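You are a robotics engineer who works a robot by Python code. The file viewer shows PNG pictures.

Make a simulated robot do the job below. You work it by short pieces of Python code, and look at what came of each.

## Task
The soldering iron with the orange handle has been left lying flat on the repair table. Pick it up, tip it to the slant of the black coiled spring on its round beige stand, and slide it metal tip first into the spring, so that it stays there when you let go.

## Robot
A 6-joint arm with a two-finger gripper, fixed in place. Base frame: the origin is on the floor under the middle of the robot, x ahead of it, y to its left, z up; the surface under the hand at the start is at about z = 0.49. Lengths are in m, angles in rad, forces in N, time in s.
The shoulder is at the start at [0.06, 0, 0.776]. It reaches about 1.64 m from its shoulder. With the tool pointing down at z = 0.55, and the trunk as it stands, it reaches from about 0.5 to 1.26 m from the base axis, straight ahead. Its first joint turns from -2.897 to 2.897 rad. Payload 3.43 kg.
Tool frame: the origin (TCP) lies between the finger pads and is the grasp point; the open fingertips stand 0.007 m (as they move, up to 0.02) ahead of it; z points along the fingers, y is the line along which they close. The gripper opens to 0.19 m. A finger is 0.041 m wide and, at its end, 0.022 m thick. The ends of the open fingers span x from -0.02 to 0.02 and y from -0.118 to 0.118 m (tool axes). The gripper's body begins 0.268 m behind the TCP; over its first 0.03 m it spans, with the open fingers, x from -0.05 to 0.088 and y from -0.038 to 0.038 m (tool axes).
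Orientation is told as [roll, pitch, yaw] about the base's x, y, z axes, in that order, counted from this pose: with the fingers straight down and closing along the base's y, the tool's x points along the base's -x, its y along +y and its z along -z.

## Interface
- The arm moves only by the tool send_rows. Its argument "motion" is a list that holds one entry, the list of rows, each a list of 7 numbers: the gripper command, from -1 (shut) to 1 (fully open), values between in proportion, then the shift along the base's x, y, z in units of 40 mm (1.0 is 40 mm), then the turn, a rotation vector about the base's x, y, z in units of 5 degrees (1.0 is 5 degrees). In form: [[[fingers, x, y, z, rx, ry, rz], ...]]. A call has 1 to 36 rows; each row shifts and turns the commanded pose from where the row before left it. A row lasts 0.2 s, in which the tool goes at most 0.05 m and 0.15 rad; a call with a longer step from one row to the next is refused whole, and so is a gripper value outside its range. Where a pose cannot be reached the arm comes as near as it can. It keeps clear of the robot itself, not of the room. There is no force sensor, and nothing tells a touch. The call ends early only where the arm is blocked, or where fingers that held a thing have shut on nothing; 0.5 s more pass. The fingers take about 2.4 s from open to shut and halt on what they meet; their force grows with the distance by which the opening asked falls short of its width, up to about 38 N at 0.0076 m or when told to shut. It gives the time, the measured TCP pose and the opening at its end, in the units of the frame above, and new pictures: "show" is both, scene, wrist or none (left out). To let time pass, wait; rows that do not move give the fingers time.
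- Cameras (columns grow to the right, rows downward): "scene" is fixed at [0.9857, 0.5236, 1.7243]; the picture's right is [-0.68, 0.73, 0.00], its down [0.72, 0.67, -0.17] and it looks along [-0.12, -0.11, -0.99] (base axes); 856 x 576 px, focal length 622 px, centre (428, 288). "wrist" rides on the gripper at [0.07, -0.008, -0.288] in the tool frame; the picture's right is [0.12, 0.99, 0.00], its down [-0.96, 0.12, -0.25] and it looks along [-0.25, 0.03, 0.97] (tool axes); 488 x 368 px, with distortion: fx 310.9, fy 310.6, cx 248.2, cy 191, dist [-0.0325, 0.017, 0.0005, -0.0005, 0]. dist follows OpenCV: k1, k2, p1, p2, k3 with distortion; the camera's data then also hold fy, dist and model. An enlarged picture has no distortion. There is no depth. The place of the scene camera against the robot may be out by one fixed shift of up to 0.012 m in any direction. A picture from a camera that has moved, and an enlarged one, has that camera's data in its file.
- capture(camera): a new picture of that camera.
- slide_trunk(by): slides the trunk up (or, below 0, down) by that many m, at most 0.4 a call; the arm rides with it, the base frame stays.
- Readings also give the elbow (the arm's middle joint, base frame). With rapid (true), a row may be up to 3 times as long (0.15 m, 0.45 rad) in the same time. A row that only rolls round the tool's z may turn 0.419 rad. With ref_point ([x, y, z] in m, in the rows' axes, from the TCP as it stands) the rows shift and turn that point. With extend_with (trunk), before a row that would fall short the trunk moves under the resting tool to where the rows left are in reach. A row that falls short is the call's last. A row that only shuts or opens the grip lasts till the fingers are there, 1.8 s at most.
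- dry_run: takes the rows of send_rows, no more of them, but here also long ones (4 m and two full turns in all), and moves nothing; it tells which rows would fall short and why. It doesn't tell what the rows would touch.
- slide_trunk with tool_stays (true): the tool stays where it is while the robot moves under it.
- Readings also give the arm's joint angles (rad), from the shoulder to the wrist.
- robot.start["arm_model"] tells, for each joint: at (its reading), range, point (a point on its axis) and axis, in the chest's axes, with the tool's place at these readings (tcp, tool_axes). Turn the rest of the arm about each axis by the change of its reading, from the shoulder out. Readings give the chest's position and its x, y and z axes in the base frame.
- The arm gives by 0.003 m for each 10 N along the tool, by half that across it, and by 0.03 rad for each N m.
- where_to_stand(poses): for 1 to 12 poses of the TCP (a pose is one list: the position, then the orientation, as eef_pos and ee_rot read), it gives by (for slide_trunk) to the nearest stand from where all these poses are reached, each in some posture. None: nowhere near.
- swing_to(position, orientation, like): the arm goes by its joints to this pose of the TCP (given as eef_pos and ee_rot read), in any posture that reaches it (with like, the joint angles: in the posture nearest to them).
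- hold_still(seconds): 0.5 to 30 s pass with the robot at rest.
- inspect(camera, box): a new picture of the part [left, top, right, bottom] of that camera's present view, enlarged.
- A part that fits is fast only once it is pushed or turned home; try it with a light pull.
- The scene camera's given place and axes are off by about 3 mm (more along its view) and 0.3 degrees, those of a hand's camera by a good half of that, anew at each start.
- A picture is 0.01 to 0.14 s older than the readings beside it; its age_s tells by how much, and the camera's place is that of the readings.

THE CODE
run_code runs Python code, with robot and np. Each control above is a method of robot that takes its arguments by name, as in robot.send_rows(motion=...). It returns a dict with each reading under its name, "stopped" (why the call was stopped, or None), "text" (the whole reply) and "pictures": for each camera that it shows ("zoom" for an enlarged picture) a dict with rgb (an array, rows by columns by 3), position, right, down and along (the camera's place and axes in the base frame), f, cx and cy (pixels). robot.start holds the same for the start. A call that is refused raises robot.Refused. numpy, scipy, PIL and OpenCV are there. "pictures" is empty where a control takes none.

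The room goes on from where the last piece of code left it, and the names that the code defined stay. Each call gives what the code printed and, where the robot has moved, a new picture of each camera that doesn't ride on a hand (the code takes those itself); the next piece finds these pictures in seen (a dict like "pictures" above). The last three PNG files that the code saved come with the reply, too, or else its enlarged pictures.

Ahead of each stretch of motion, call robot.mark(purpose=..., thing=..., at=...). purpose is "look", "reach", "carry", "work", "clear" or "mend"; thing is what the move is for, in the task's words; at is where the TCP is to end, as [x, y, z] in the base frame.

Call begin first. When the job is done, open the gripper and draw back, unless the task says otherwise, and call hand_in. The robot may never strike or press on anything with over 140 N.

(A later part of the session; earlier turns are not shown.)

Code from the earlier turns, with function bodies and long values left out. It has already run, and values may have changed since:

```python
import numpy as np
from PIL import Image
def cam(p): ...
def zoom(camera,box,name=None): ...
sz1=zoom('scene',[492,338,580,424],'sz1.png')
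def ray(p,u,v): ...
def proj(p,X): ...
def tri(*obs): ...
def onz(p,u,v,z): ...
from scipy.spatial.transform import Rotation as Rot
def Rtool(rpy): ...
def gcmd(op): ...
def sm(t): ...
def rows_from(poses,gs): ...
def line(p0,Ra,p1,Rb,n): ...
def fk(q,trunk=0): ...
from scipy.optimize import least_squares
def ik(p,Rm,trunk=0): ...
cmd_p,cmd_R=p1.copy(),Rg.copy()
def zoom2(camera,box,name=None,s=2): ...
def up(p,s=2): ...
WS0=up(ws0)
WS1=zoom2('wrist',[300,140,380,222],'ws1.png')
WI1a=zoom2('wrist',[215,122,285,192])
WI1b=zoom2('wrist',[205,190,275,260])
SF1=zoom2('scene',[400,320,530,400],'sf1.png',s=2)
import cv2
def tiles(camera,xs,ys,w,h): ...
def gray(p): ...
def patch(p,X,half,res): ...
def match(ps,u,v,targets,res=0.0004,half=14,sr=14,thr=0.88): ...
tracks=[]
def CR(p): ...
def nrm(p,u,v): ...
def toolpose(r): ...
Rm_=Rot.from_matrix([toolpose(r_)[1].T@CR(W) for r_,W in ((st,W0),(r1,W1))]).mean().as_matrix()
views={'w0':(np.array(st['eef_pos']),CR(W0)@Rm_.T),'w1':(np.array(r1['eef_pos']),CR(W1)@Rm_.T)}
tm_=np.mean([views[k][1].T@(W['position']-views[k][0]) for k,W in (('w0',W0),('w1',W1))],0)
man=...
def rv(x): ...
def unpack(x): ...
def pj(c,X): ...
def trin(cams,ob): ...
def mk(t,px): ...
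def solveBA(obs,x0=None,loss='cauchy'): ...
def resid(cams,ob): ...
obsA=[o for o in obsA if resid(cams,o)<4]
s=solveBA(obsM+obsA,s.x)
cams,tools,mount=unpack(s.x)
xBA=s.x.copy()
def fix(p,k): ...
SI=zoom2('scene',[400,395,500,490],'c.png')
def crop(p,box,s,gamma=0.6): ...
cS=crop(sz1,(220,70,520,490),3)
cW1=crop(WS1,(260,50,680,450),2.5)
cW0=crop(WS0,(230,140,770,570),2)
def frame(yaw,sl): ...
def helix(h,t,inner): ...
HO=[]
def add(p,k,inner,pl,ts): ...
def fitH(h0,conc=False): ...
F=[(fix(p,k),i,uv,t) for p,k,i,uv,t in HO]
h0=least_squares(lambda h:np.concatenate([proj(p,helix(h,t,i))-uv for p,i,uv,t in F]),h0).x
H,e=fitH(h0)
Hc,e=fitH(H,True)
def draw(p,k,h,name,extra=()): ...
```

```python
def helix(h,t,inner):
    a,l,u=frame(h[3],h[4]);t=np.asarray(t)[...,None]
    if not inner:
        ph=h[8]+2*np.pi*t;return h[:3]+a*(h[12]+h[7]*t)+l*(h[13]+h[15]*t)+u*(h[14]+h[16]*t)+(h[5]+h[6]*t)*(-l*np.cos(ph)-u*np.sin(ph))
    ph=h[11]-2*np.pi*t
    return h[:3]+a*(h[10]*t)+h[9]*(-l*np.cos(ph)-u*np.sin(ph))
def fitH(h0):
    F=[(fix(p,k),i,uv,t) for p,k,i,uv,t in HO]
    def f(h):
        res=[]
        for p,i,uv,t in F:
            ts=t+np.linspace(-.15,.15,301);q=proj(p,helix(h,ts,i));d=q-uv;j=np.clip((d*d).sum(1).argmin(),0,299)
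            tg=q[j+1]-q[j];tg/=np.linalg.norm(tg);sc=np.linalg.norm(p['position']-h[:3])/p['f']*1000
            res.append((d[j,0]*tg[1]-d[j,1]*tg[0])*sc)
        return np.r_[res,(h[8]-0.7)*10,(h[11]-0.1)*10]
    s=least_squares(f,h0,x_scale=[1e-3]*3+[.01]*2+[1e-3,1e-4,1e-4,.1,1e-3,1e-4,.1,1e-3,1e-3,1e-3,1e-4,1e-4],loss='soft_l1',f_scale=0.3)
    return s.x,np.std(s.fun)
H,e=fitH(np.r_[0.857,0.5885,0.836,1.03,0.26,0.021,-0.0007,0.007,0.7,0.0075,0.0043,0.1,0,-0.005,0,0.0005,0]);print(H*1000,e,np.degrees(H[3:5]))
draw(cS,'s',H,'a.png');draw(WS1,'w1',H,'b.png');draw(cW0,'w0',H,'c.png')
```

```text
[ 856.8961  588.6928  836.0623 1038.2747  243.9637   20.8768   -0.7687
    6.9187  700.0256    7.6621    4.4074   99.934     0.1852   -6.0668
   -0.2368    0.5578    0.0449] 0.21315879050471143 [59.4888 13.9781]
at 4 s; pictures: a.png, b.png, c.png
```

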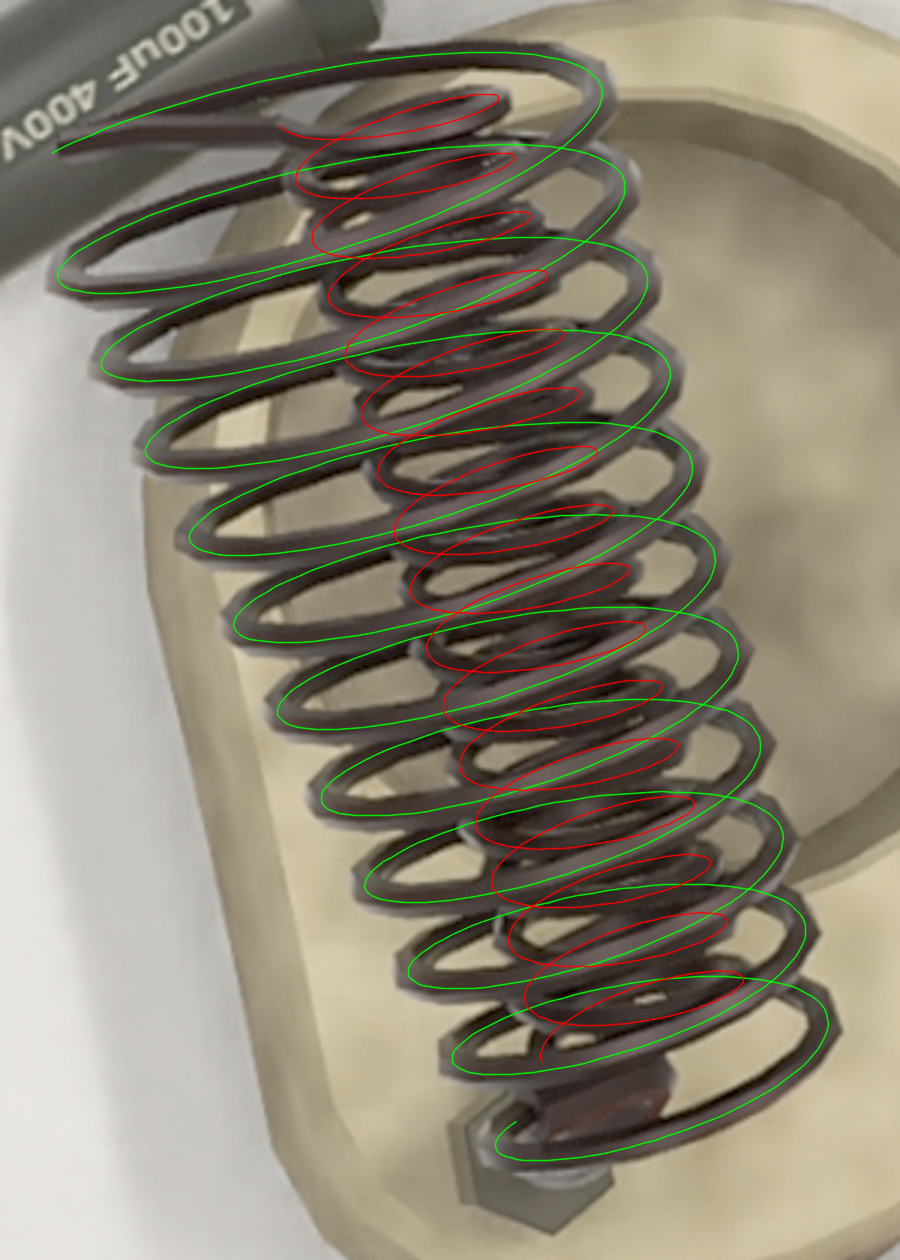

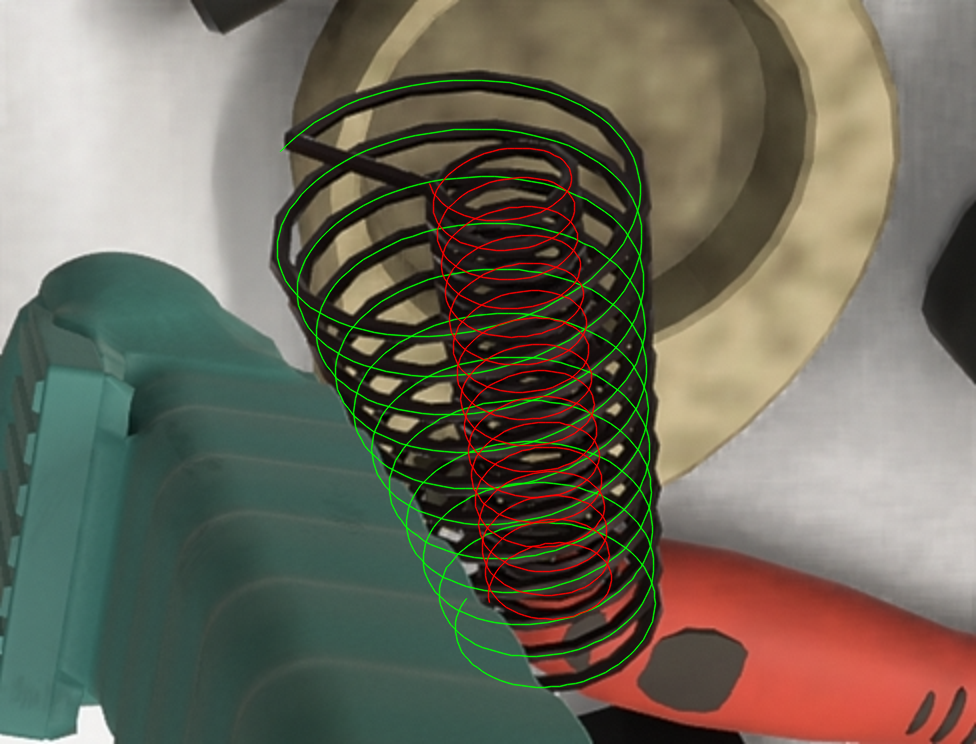

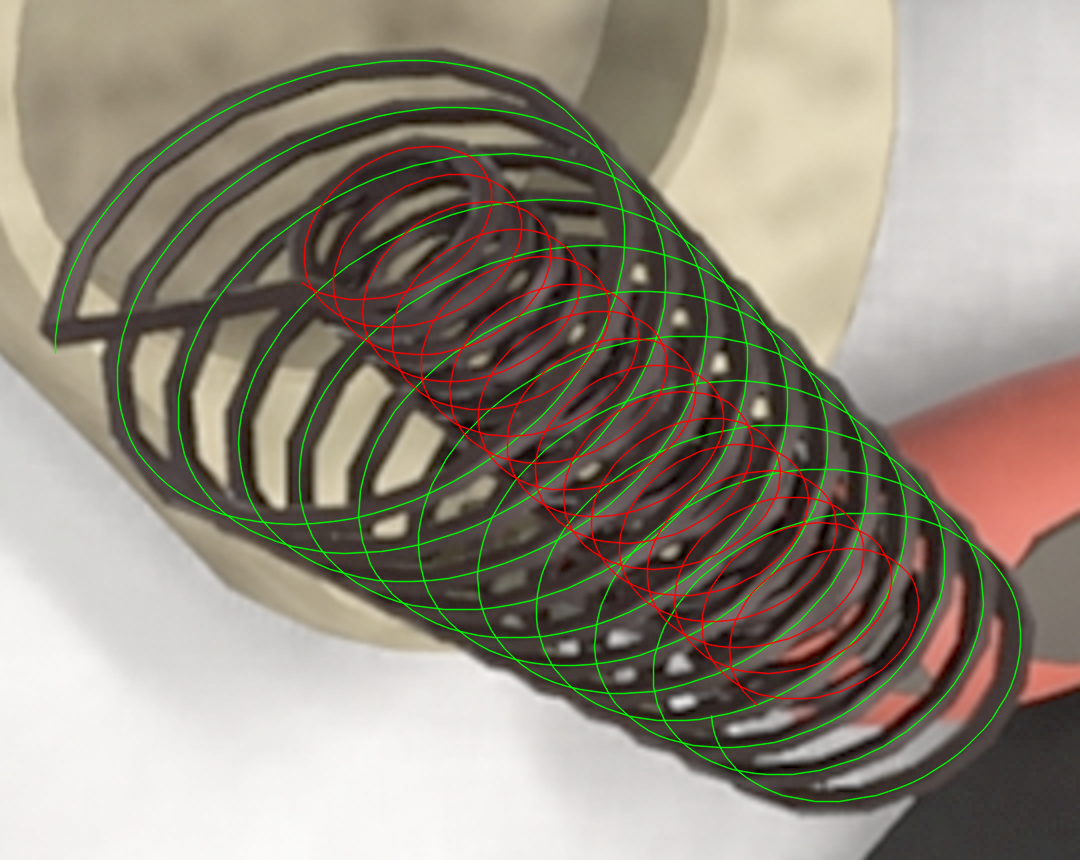

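```python
yaw_i=np.arctan2(0.6313-0.518,1.0712-0.9142);di=np.array([np.cos(yaw_i),np.sin(yaw_i),0])
Rg=Rtool([0,-0.25,yaw_i])
pg=np.array([0.9142,0.518,0.768])+0.051*di-0.0105*Rg[:,2];print(pg,np.degrees(yaw_i))
HP=helix(H,np.linspace(0,11,600),0)
for f_ in (0,.25,.5,.75,1):
    P=cmd_p+(pg-cmd_p)*f_;L=(HP-P)@Rg;m=(np.abs(L[:,0])<0.024)&(L[:,2]<0.021)
    print(f_,L[m,1].min() if m.any() else None)
P,Q=tools['w1']
for uv in [(1425,855),(1480,660),(1540,430),(1590,250),(1650,20)]:
    o,d=ray(fix(SF1,'s'),*uv);o=Q.T@(o-P);d=Q.T@d;print(o+d*(-0.02-o[0])/d[0])
```

```text
[0.9534 0.5463 0.7782] 35.81632814025891
0 0.07455973236478947
0.25 0.06903594941234639
0.5 0.06924450496845151
0.75 0.06945306052455673
1 0.069661616080662
[-0.02    0.0648 -0.0156]
[-0.02    0.0599 -0.0822]
[-0.02    0.0546 -0.1489]
[-0.02    0.0512 -0.1942]
[-0.02    0.0472 -0.2447]
at 4 s; pictures: none, as the robot has not moved
```

```python
def go(p,Rm,n,g,show='wrist',tail=()):
    global cmd_p,cmd_R
    rows=rows_from(line(cmd_p,cmd_R,np.array(p),Rm,n),[g]*n)+list(tail)
    r=robot.send_rows(motion=[rows],show=show);print(r['stopped'],r['eef_pos'],r['ee_rot'],r['opening'],r['joint angles'])
    cmd_p,cmd_R=np.array(p),Rm.copy();return r
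robot.mark(purpose='reach',thing='soldering iron',at=pg.tolist())
r2=go(pg,Rg,9,gcmd(0.046));W2=r2['pictures']['wrist']
WS2=zoom2('wrist',[320,130,430,240],'a.png')
WI2=zoom2('wrist',[170,100,330,280],'b.png')
SF2=zoom2('scene',[400,330,560,490],'c.png',s=1)
```

```text
None [0.9553, 0.5481, 0.7778] [-0.001, -0.25, 0.629] 0.0466 [-0.541, 0.623, 0.0, 1.319, 0.026, 0.951, -0.103]
at 6 s; pictures: scene, a.png, b.png, c.png
```

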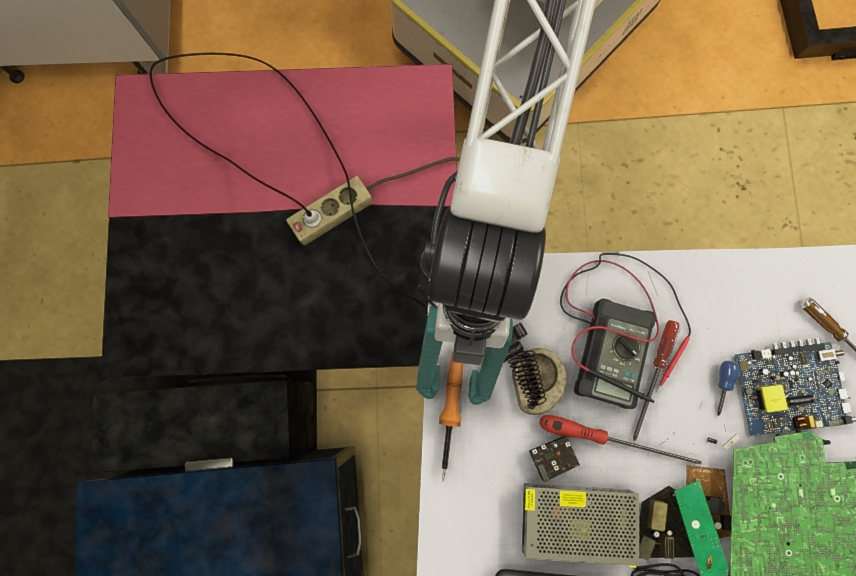

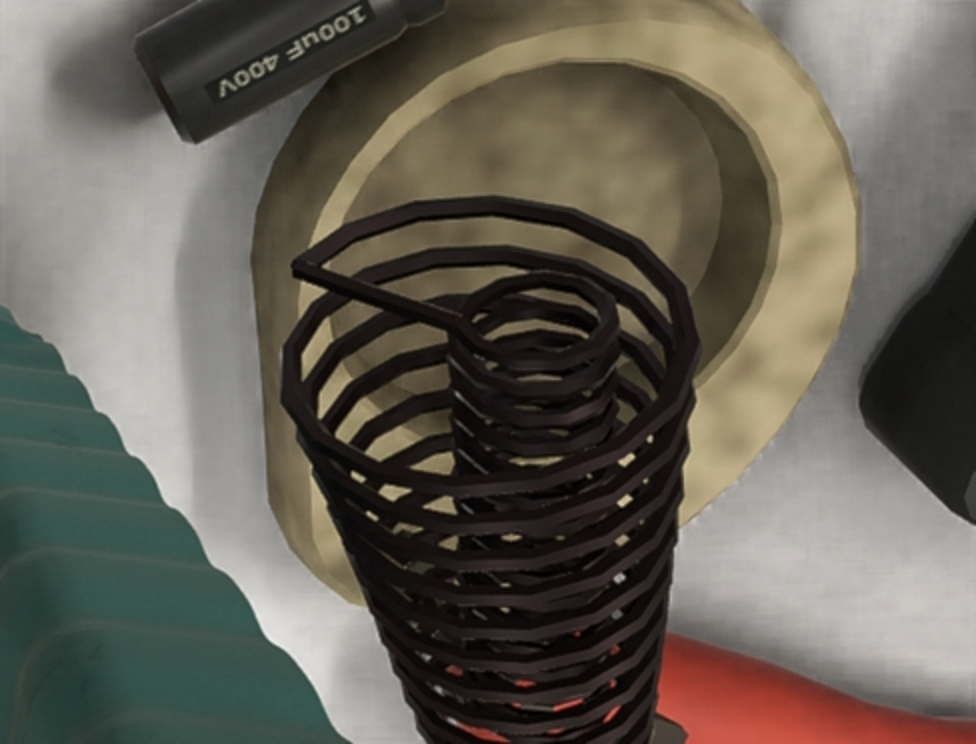

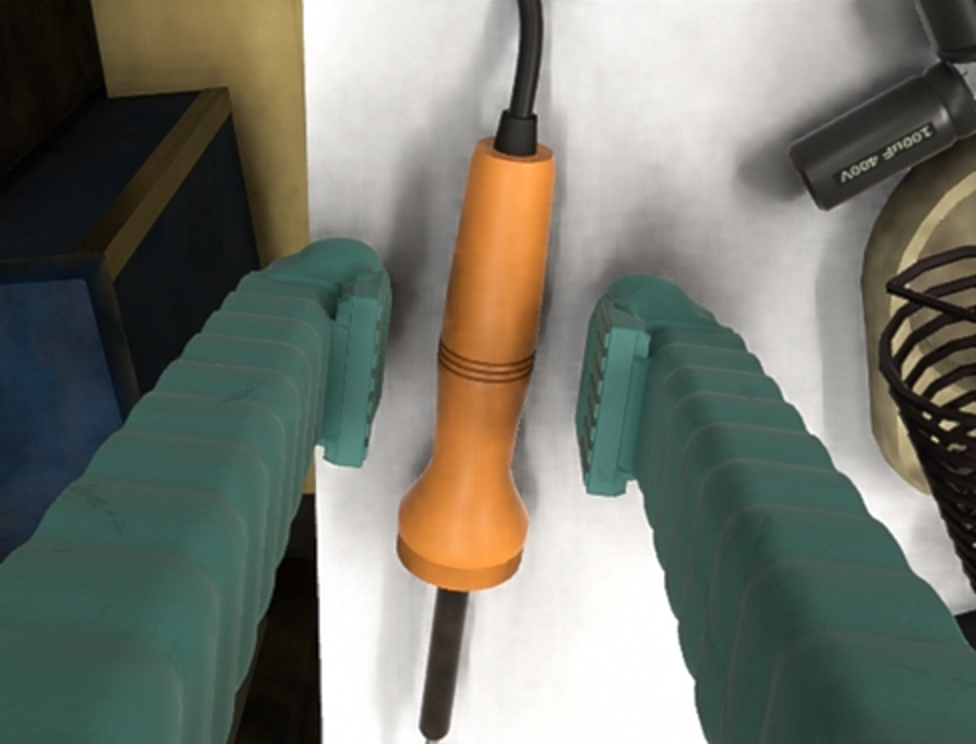

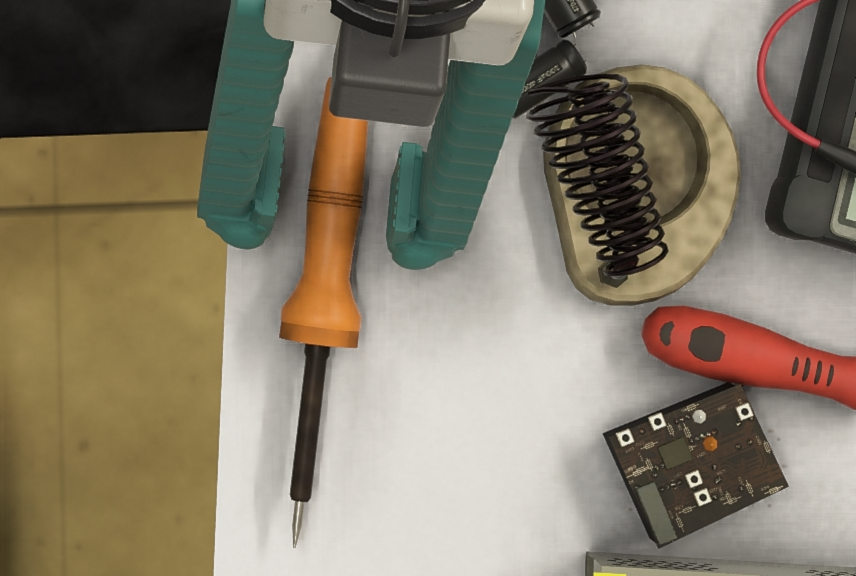

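```python
WS2b=zoom2('wrist',[330,190,420,280],'a.png')
TW2=tiles('wrist',[200,290,368],[0,70,140,210,276],120,91)
WI2a=zoom2('wrist',[215,122,295,202]);WI2b=zoom2('wrist',[200,222,280,302])
SF2=zoom2('scene',[400,345,530,435])
r3=robot.send_rows(motion=[[[-1,0,0,0,0,0,0]]],show='wrist');print(r3['text'])
WI3=zoom2('wrist',[170,120,330,300],'b.png')
SF3=zoom2('scene',[400,330,560,490],'c.png',s=1)
```

```text
t: 7.0
eef_pos: [0.9557, 0.5484, 0.7782]
ee_rot: [0.0, -0.249, 0.625]
opening: 0.0219
joint angles: [-0.541, 0.623, 0.0, 1.318, 0.024, 0.951, -0.096]
elbow: [0.4455, 0.2341, 1.3227]
joints allow a turn about the tool's z of: [2.967, -2.793]
trunk travel left (down, up): [-0.151, 0.089]
chest position: [0.0001, 0.0008, 0.7765]
chest axes: [[1.0, 0.0, -0.0001], [0.0, 1.0, -0.0003], [0.0001, 0.0003, 1.0]]
at 7 s; pictures: scene, a.png, b.png, c.png
```

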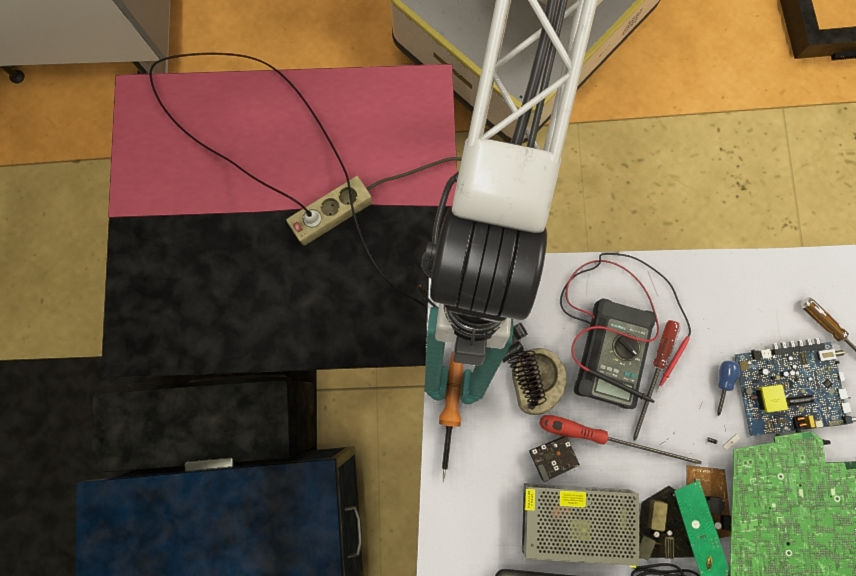

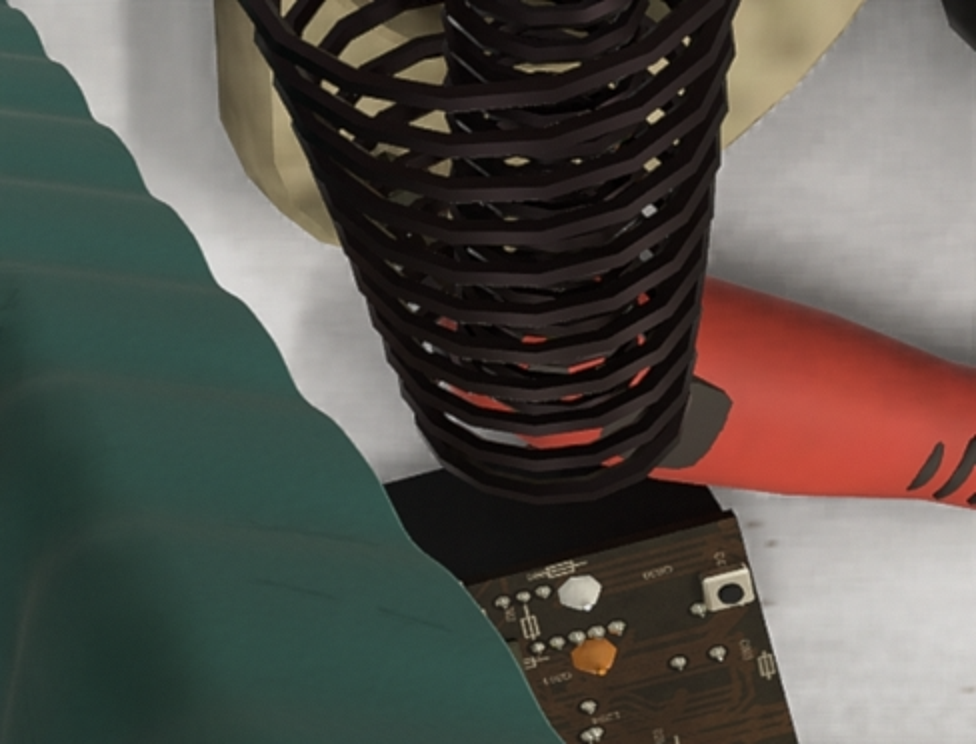

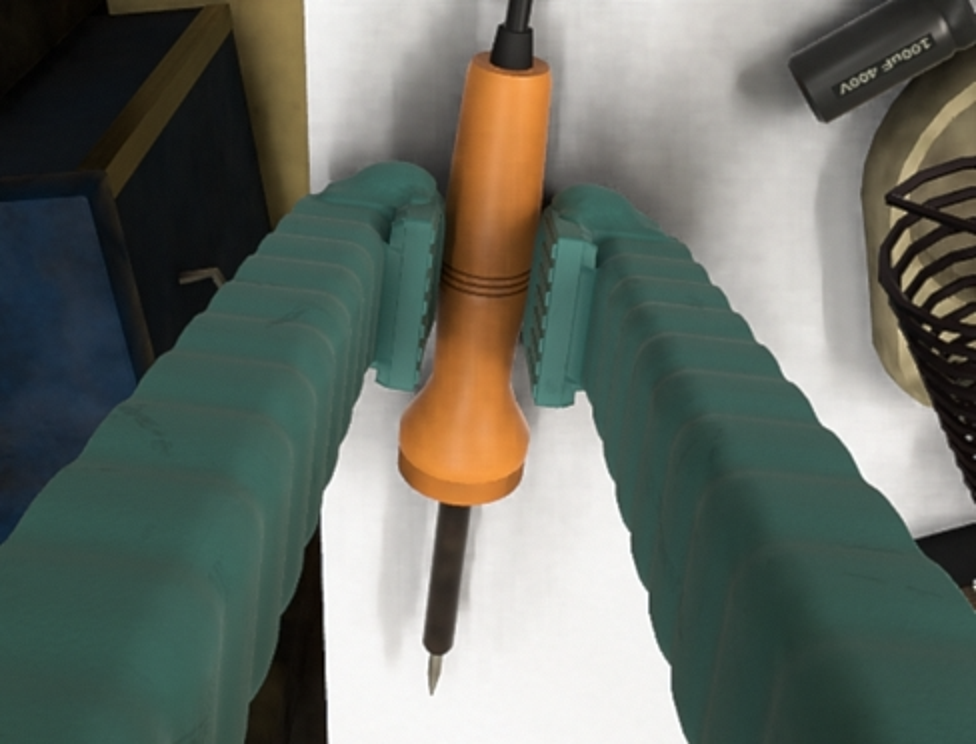

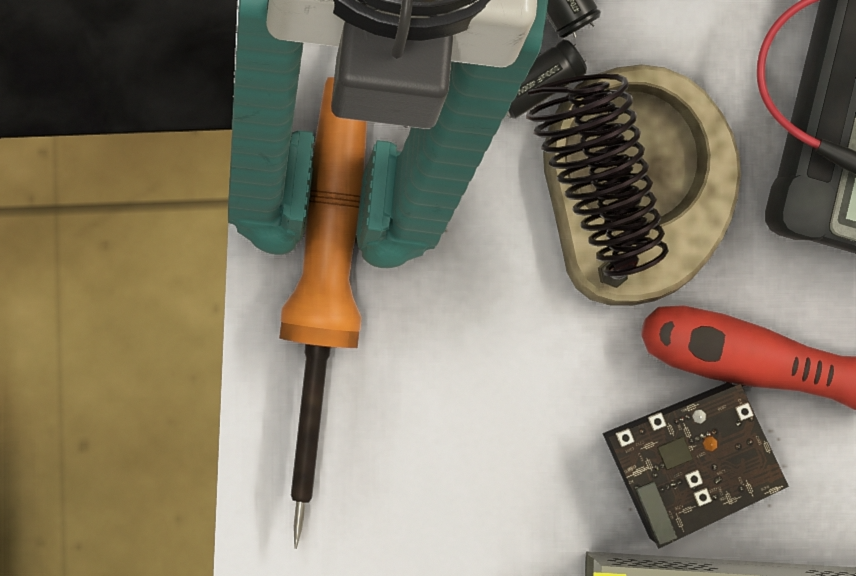

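```python
Pg=np.array([0.9553,0.5481,0.778]);Qg=Rtool([0,-0.2495,0.626])
tipT=Qg.T@(np.array([1.0712,0.6313,0.7677])-Pg);rearT=Qg.T@(np.array([0.9142,0.518,0.7683])-Pg);print(tipT,rearT)
a_,l_,u_=frame(H[3],H[4])
Qe=Rtool([0,-0.2495+H[4]-0.003,H[3]]);Pe=H[:3]-0.015*a_-Qe@tipT;print(Pe)
B=[Pg,Pg+np.array([0,0,0.085]),Pe-0.03*a_-0.075*l_+np.array([0,0,0.005]),Pe]
n=20;poses=[]
rvv=Rot.from_matrix(Qe@Qg.T).as_rotvec()
for i in range(n+1):
    t=sm(i/n);P=(1-t)**3*B[0]+3*t*(1-t)**2*B[1]+3*t*t*(1-t)*B[2]+t**3*B[3]
    Q=rv(rvv*sm(np.clip((t-0.12)/0.88,0,1)))@Qg;poses.append((P,Q))
    I=P+np.linspace(rearT,tipT,60)@Q.T
    Fg=P+np.array([[x,y,z] for x in(-.02,0,.02) for y in(-.043,.043) for z in np.linspace(-.1,.02,13)])@Q.T
    print(i,P,'tip',I[-1],round(np.linalg.norm(I[:,None]-HP,axis=2).min(),3),round(np.linalg.norm(Fg[:,None]-HP,axis=2).min(),3))
rows=rows_from(poses,[-1]*n);print(robot.dry_run(motion=[rows])['text'])
```

```text
[-0.1357 -0.0005  0.0452] [ 0.0518 -0.0003 -0.0032]
[0.78   0.4592 0.8837]
0 [0.9553 0.5481 0.778 ] tip [1.0712 0.6313 0.7677] 0.088 0.027
1 [0.9553 0.5481 0.7798] tip [1.0712 0.6313 0.7695] 0.087 0.027
2 [0.955  0.5478 0.785 ] tip [1.0709 0.631  0.7747] 0.084 0.027
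3 [0.954  0.5465 0.7929] tip [1.0699 0.6297 0.7826] 0.08 0.028
4 [0.9515 0.5436 0.8028] tip [1.0674 0.6268 0.7925] 0.077 0.028
5 [0.9469 0.5384 0.8141] tip [1.0626 0.6218 0.8036] 0.075 0.03
6 [0.9398 0.5305 0.8259] tip [1.0545 0.6152 0.8144] 0.075 0.032
7 [0.9299 0.5201 0.8376] tip [1.0425 0.6073 0.8243] 0.078 0.034
8 [0.9174 0.5076 0.8487] tip [1.0268 0.5983 0.8326] 0.079 0.036
9 [0.9027 0.4938 0.8587] tip [1.0078 0.5889 0.839 ] 0.079 0.041
10 [0.8863 0.4799 0.8673] tip [0.9861 0.5796 0.8434] 0.076 0.056
11 [0.8691 0.4671 0.8743] tip [0.9631 0.5712 0.8461] 0.069 0.074
12 [0.852  0.4565 0.8796] tip [0.94   0.5645 0.8472] 0.057 0.094
13 [0.8356 0.4488 0.8832] tip [0.9181 0.56   0.8471] 0.043 0.111
14 [0.8208 0.4447 0.8853] tip [0.8985 0.5582 0.8462] 0.03 0.125
15 [0.8081 0.4439 0.8861] tip [0.8822 0.5591 0.8448] 0.024 0.134
16 [0.7978 0.446  0.8861] tip [0.8694 0.5622 0.8433] 0.024 0.138
17 [0.7899 0.4499 0.8855] tip [0.8601 0.5667 0.8419] 0.025 0.14
18 [0.7844 0.4543 0.8847] tip [0.854  0.5713 0.8407] 0.027 0.139
19 [0.7811 0.4578 0.884 ] tip [0.8506 0.5748 0.84  ] 0.025 0.136
20 [0.78   0.4592 0.8837] tip [0.8495 0.5762 0.8397] 0.023 0.135
every row is in reach
at 7 s; pictures: scene
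```

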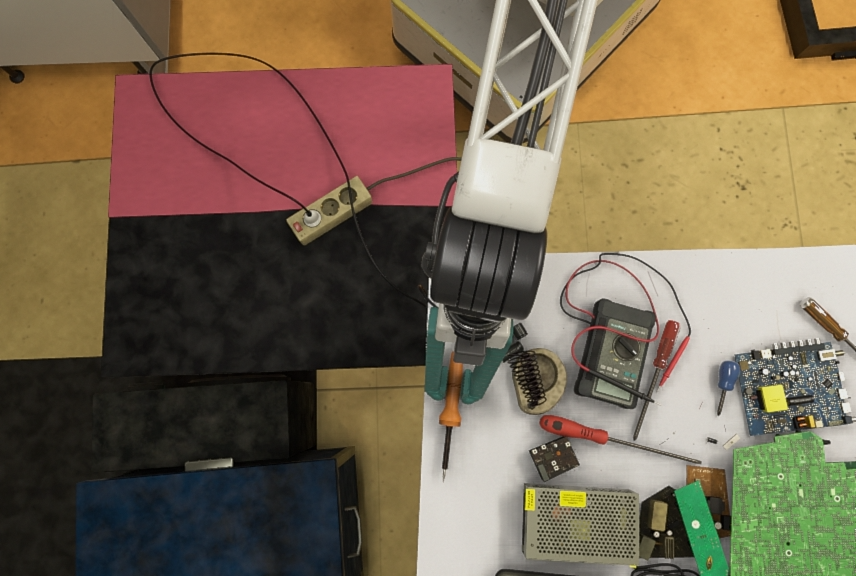

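```python
robot.mark(purpose='carry',thing='soldering iron',at=Pe.tolist())
r4=robot.send_rows(motion=[rows],show='wrist');print(r4['text']);W4=r4['pictures']['wrist']
cmd_p,cmd_R=Pe.copy(),Qe.copy()
WI4=zoom2('wrist',[130,110,350,368],'a.png')
WS4=zoom2('wrist',[195,262,285,352],'b.png')
SS4=zoom2('scene',[465,300,565,400],'c.png')
```

```text
t: 11.3
eef_pos: [0.7795, 0.4592, 0.8844]
ee_rot: [0.001, -0.01, 1.033]
opening: 0.0219
joint angles: [-0.565, 0.44, 0.0, 1.412, 0.003, 1.281, -0.468]
elbow: [0.3506, 0.1848, 1.3961]
joints allow a turn about the tool's z of: [3.491, -2.443]
trunk travel left (down, up): [-0.151, 0.089]
chest position: [0.0001, 0.0008, 0.7765]
chest axes: [[1.0, 0.0, -0.0001], [0.0, 1.0, -0.0003], [0.0001, 0.0003, 1.0]]
at 11 s; pictures: scene, a.png, b.png, c.png
```

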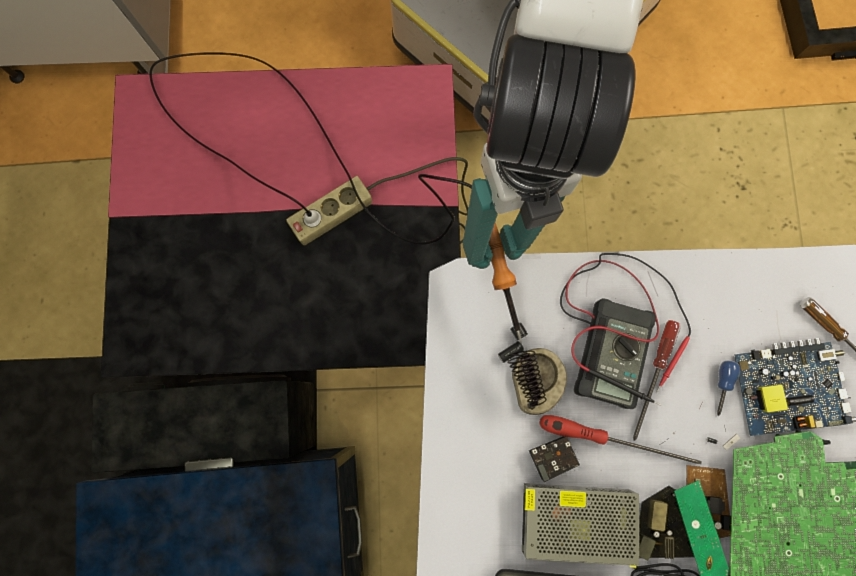

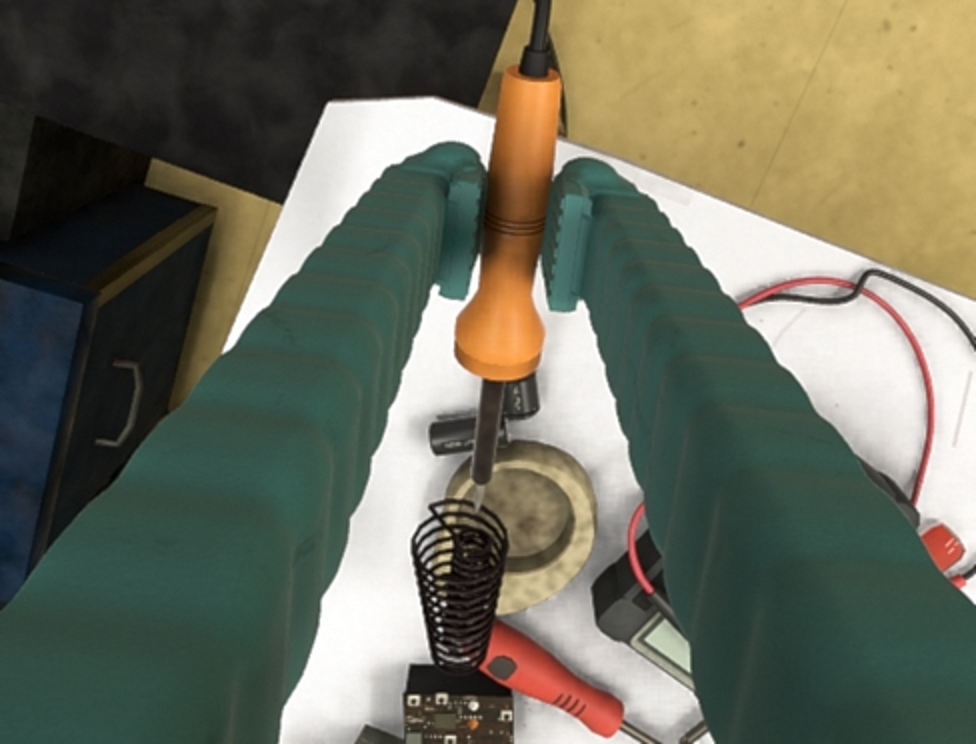

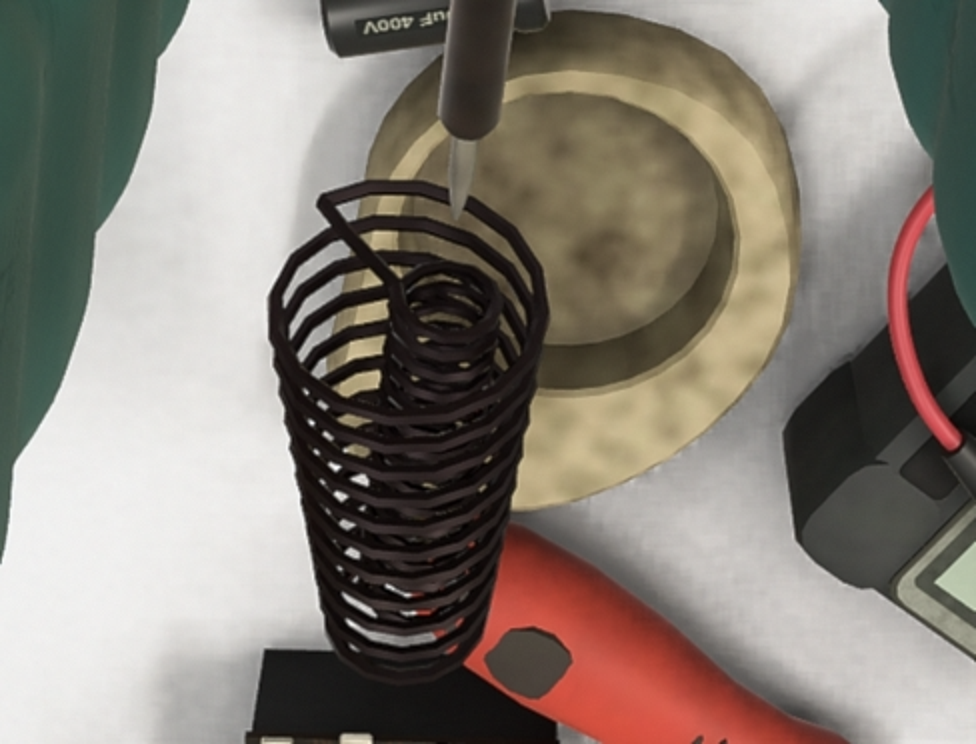

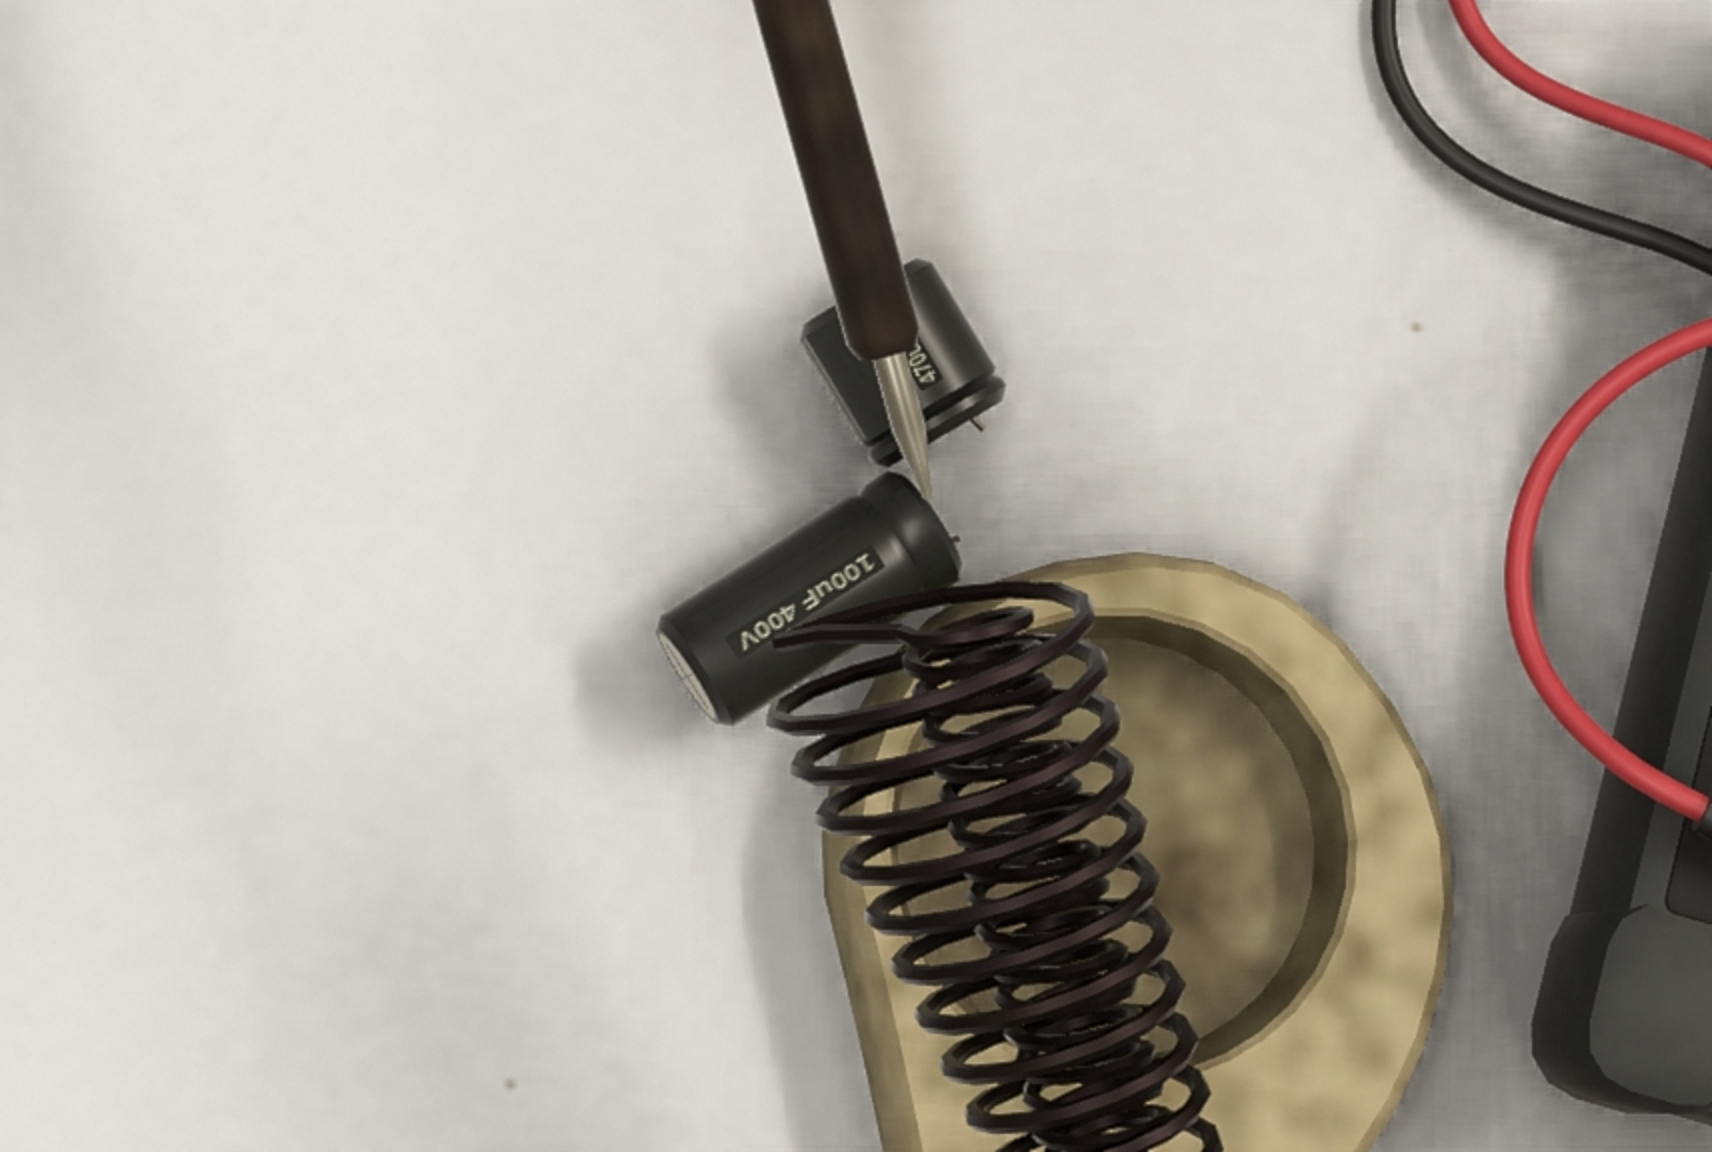

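```python
TW4=tiles('wrist',[180,290,368],[110,190,276],120,91)
WI4a=zoom2('wrist',[215,122,295,202]);WI4b=zoom2('wrist',[195,195,290,295],'b.png')
SI4=zoom2('scene',[455,225,555,325],'c.png')
for k,r_,W in (('w2',r2,W2),('w4',r4,W4)):
    Q=CR(W)@Rm_.T;views[k]=(W['position']-Q@tm_,Q)
man['speck']['s']=(SS4,510,1084);man['speck2']['s']=(SS4,1416,327)
man['kink'].update(w2=(WS2,299,268),w4=(WS4,323,203),s=(SS4,780,640))
man['blob'].update(w4=(WS4,528,662))
man['b1'].update(w2=(WS2b,730,593))
man['corner'].update(w4=(WI4,328,102))
for t in tracks:
    for k,T in (('w2',TW2),('w4',TW4)):
        m=match(*t['s'],T,sr=20)
        if m: t[k]=(m[1],*m[2])
obsM=[mk(t,1.0) for t in man.values()]
s=solveBA(obsM+obsA,xBA);cams,tools,mount=unpack(s.x)
obsB=[]
for t in tracks:
    ob=mk(t,0.7)
    while len(ob)>2 and resid(cams,ob)>5:
        ob=min([ob[:i]+ob[i+1:] for i in range(1,len(ob))],key=lambda o:resid(cams,o))
    if resid(cams,ob)<5: obsB.append(ob)
print({k:sum(any(o[0]==k for o in ob) for ob in obsB) for k in views})
s=solveBA(obsM+obsB,s.x);xBA=s.x.copy();cams,tools,mount=unpack(s.x);print(s.cost,s.x)
for k,ob in zip(man,obsM): print(k,trin(cams,ob),round(resid(cams,ob),1))
H,e=fitH(H);print(H*1000,e,np.degrees(H[3:5]))
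cW4=crop(WS4,(250,100,570,700),2)
draw(cW4,'w4',H,'a.png')
```

```text
{'w0': 60, 'w1': 51, 'w2': 22, 'w4': 10}
87.80012246211481 [ 0.0075  0.0021 -0.0007 -0.0003  0.0038 -0.0022  0.0008 -0.0008  0.0001
  0.0002  0.0009  0.0006  0.0005 -0.0015 -0.0008 -0.0065 -0.0004  0.0001
 -0.0001  0.     -0.0002 -0.0002 -0.0007 -0.0001 -0.0003  0.0001 -0.0003
  0.      0.0008  0.0003  0.0002  0.0006  0.0006 -0.     -0.0004 -0.0003
  0.0002 -0.0007 -0.0004  0.0001  0.0007]
speck [0.932  0.5917 0.7514] 0.7
speck2 [0.7724 0.6142 0.7511] 0.1
kink [0.8725 0.5751 0.8212] 1.9
blob [0.894  0.6998 0.7775] 1.1
corner [0.8491 0.3988 0.7523] 0.7
tip [1.0709 0.6312 0.7671] 0.0
switch [0.9281 0.1181 0.5336] 0.4
pinkc [ 0.9532 -0.4036  0.5074] 0.3
pb [0.6711 0.3135 0.4919] 0.1
b1 [0.9045 0.7287 0.7779] 0.9
b2 [0.9321 0.7056 0.7769] 0.3
b3 [0.9458 0.6996 0.7777] 0.5
[ 856.8009  588.4453  835.6886 1038.4961  244.6261   20.8818   -0.7695
    6.9166  700.5842    7.6701    4.4099  100.1124    0.2158   -6.0429
   -0.2968    0.5579    0.0446] 0.19655001746246667 [59.5014 14.016 ]
at 11 s; pictures: b.png, c.png, a.png
```

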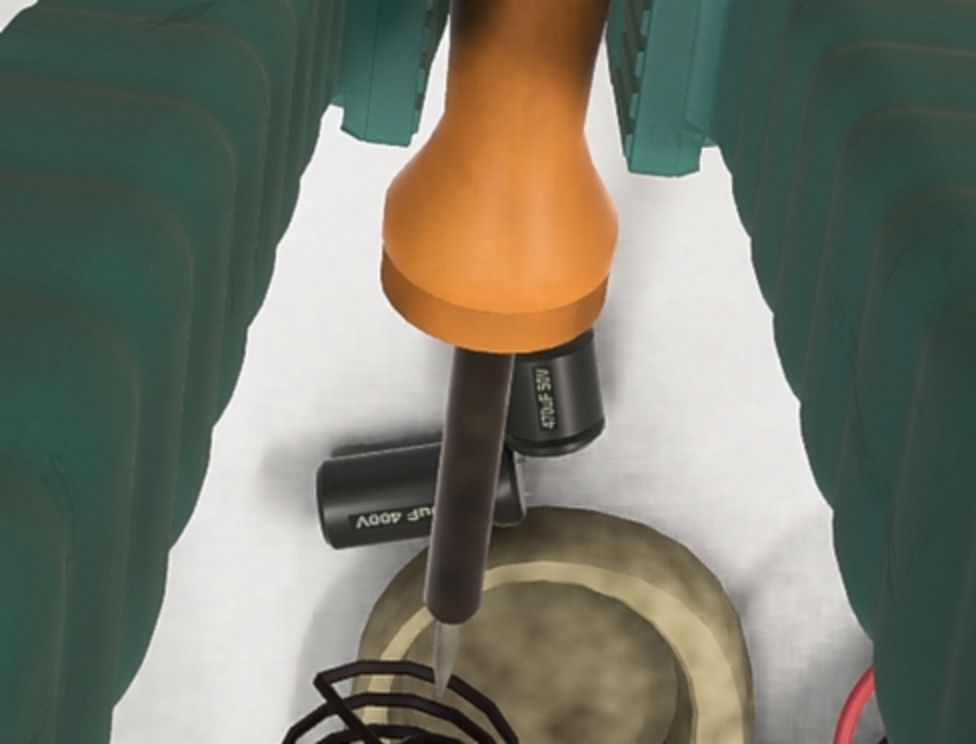

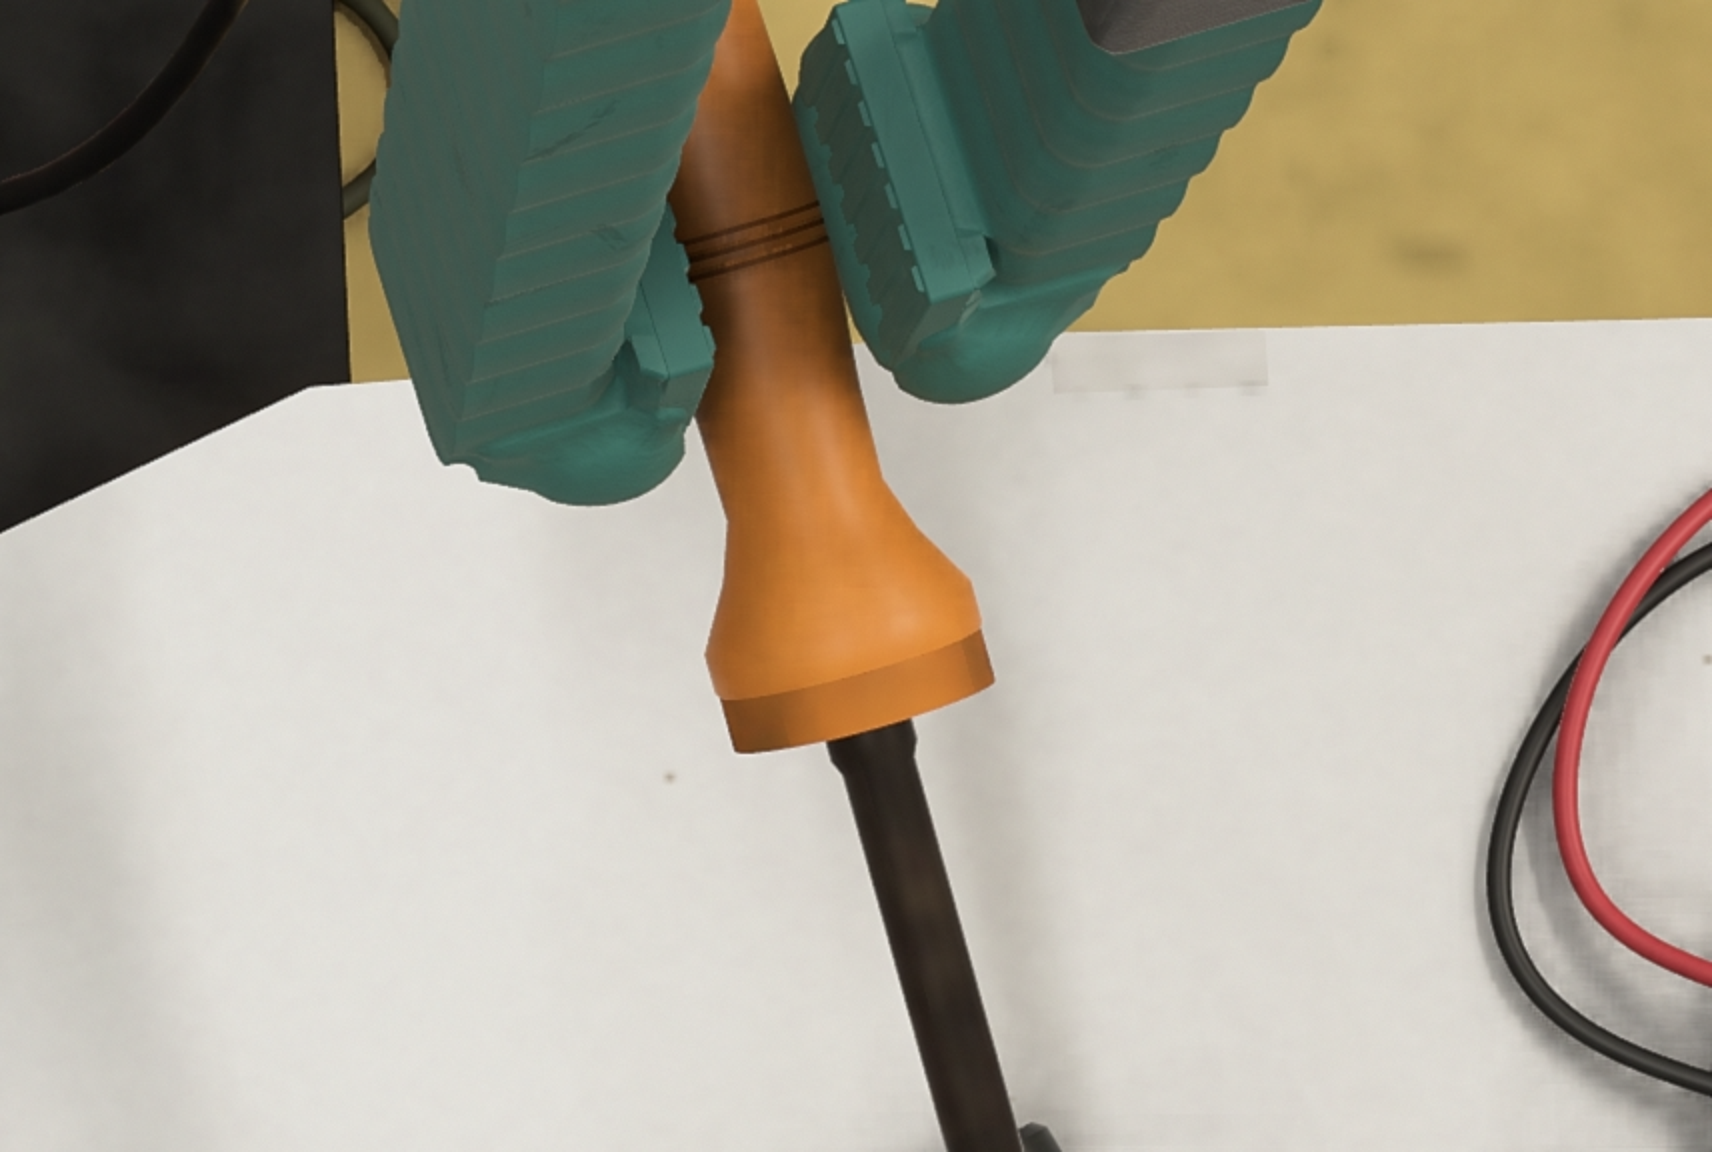

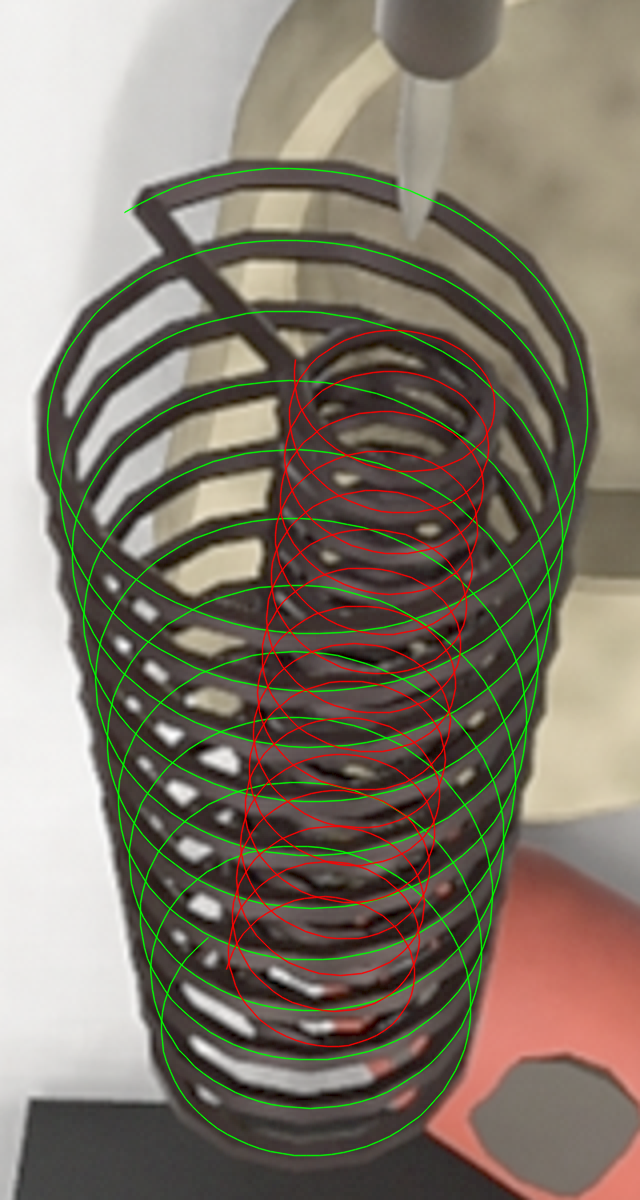

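```python
a_,l_,u_=frame(H[3],H[4]);FS=np.stack([a_,l_,u_])
def sp(X): return FS@(X-H[:3])*1000
tip4=tri((fix(WS4,'w4'),456,220),(fix(SS4,'s'),928,497));col4=tri((fix(WI4b,'w4'),492,292),(fix(SI4,'s'),865,716))
print(sp(tip4[0]),tip4[1],sp(col4[0]),col4[1])
P,Q=tools['w4'];print('pred',sp(P+Q@tipT),sp(P+Q@rearT),sp(P))
print('tip in wrist before/after',nrm(WI3,432,694),nrm(WS4,456,220), nrm(WI3,511,62),nrm(WI4,533,74))
SE=zoom2('scene',[515,380,555,415],'a.png',s=1)
Image.fromarray((255*(SE['rgb']/255.)**0.5).astype(np.uint8)).save('a.png')
print([ (d,proj(fix(SE,'s'),H[:3]+a_*d/1000).round()) for d in (60,65,70,75,80,83)])
```

```text
[-15.293   -0.1488   0.9178] [np.float64(3.46533853835247e-05), np.float64(3.465338538334716e-05)] [-98.4629  -0.2432   2.8679] [np.float64(0.00011384203301300216), np.float64(0.00011384203301310104)]
pred [-15.6235  -1.2114   1.317 ] [-209.2332   -0.0001    1.0772] [-158.3326    0.0121   10.999 ]
tip in wrist before/after [-0.0375  0.3131] [-0.039   0.3155] [ 0.0242 -0.1811] [ 0.0245 -0.1789]
[(60, array([430., 216.])), (65, array([445., 269.])), (70, array([460., 321.])), (75, array([474., 374.])), (80, array([489., 426.])), (83, array([498., 458.]))]
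at 11 s; pictures: a.png
```

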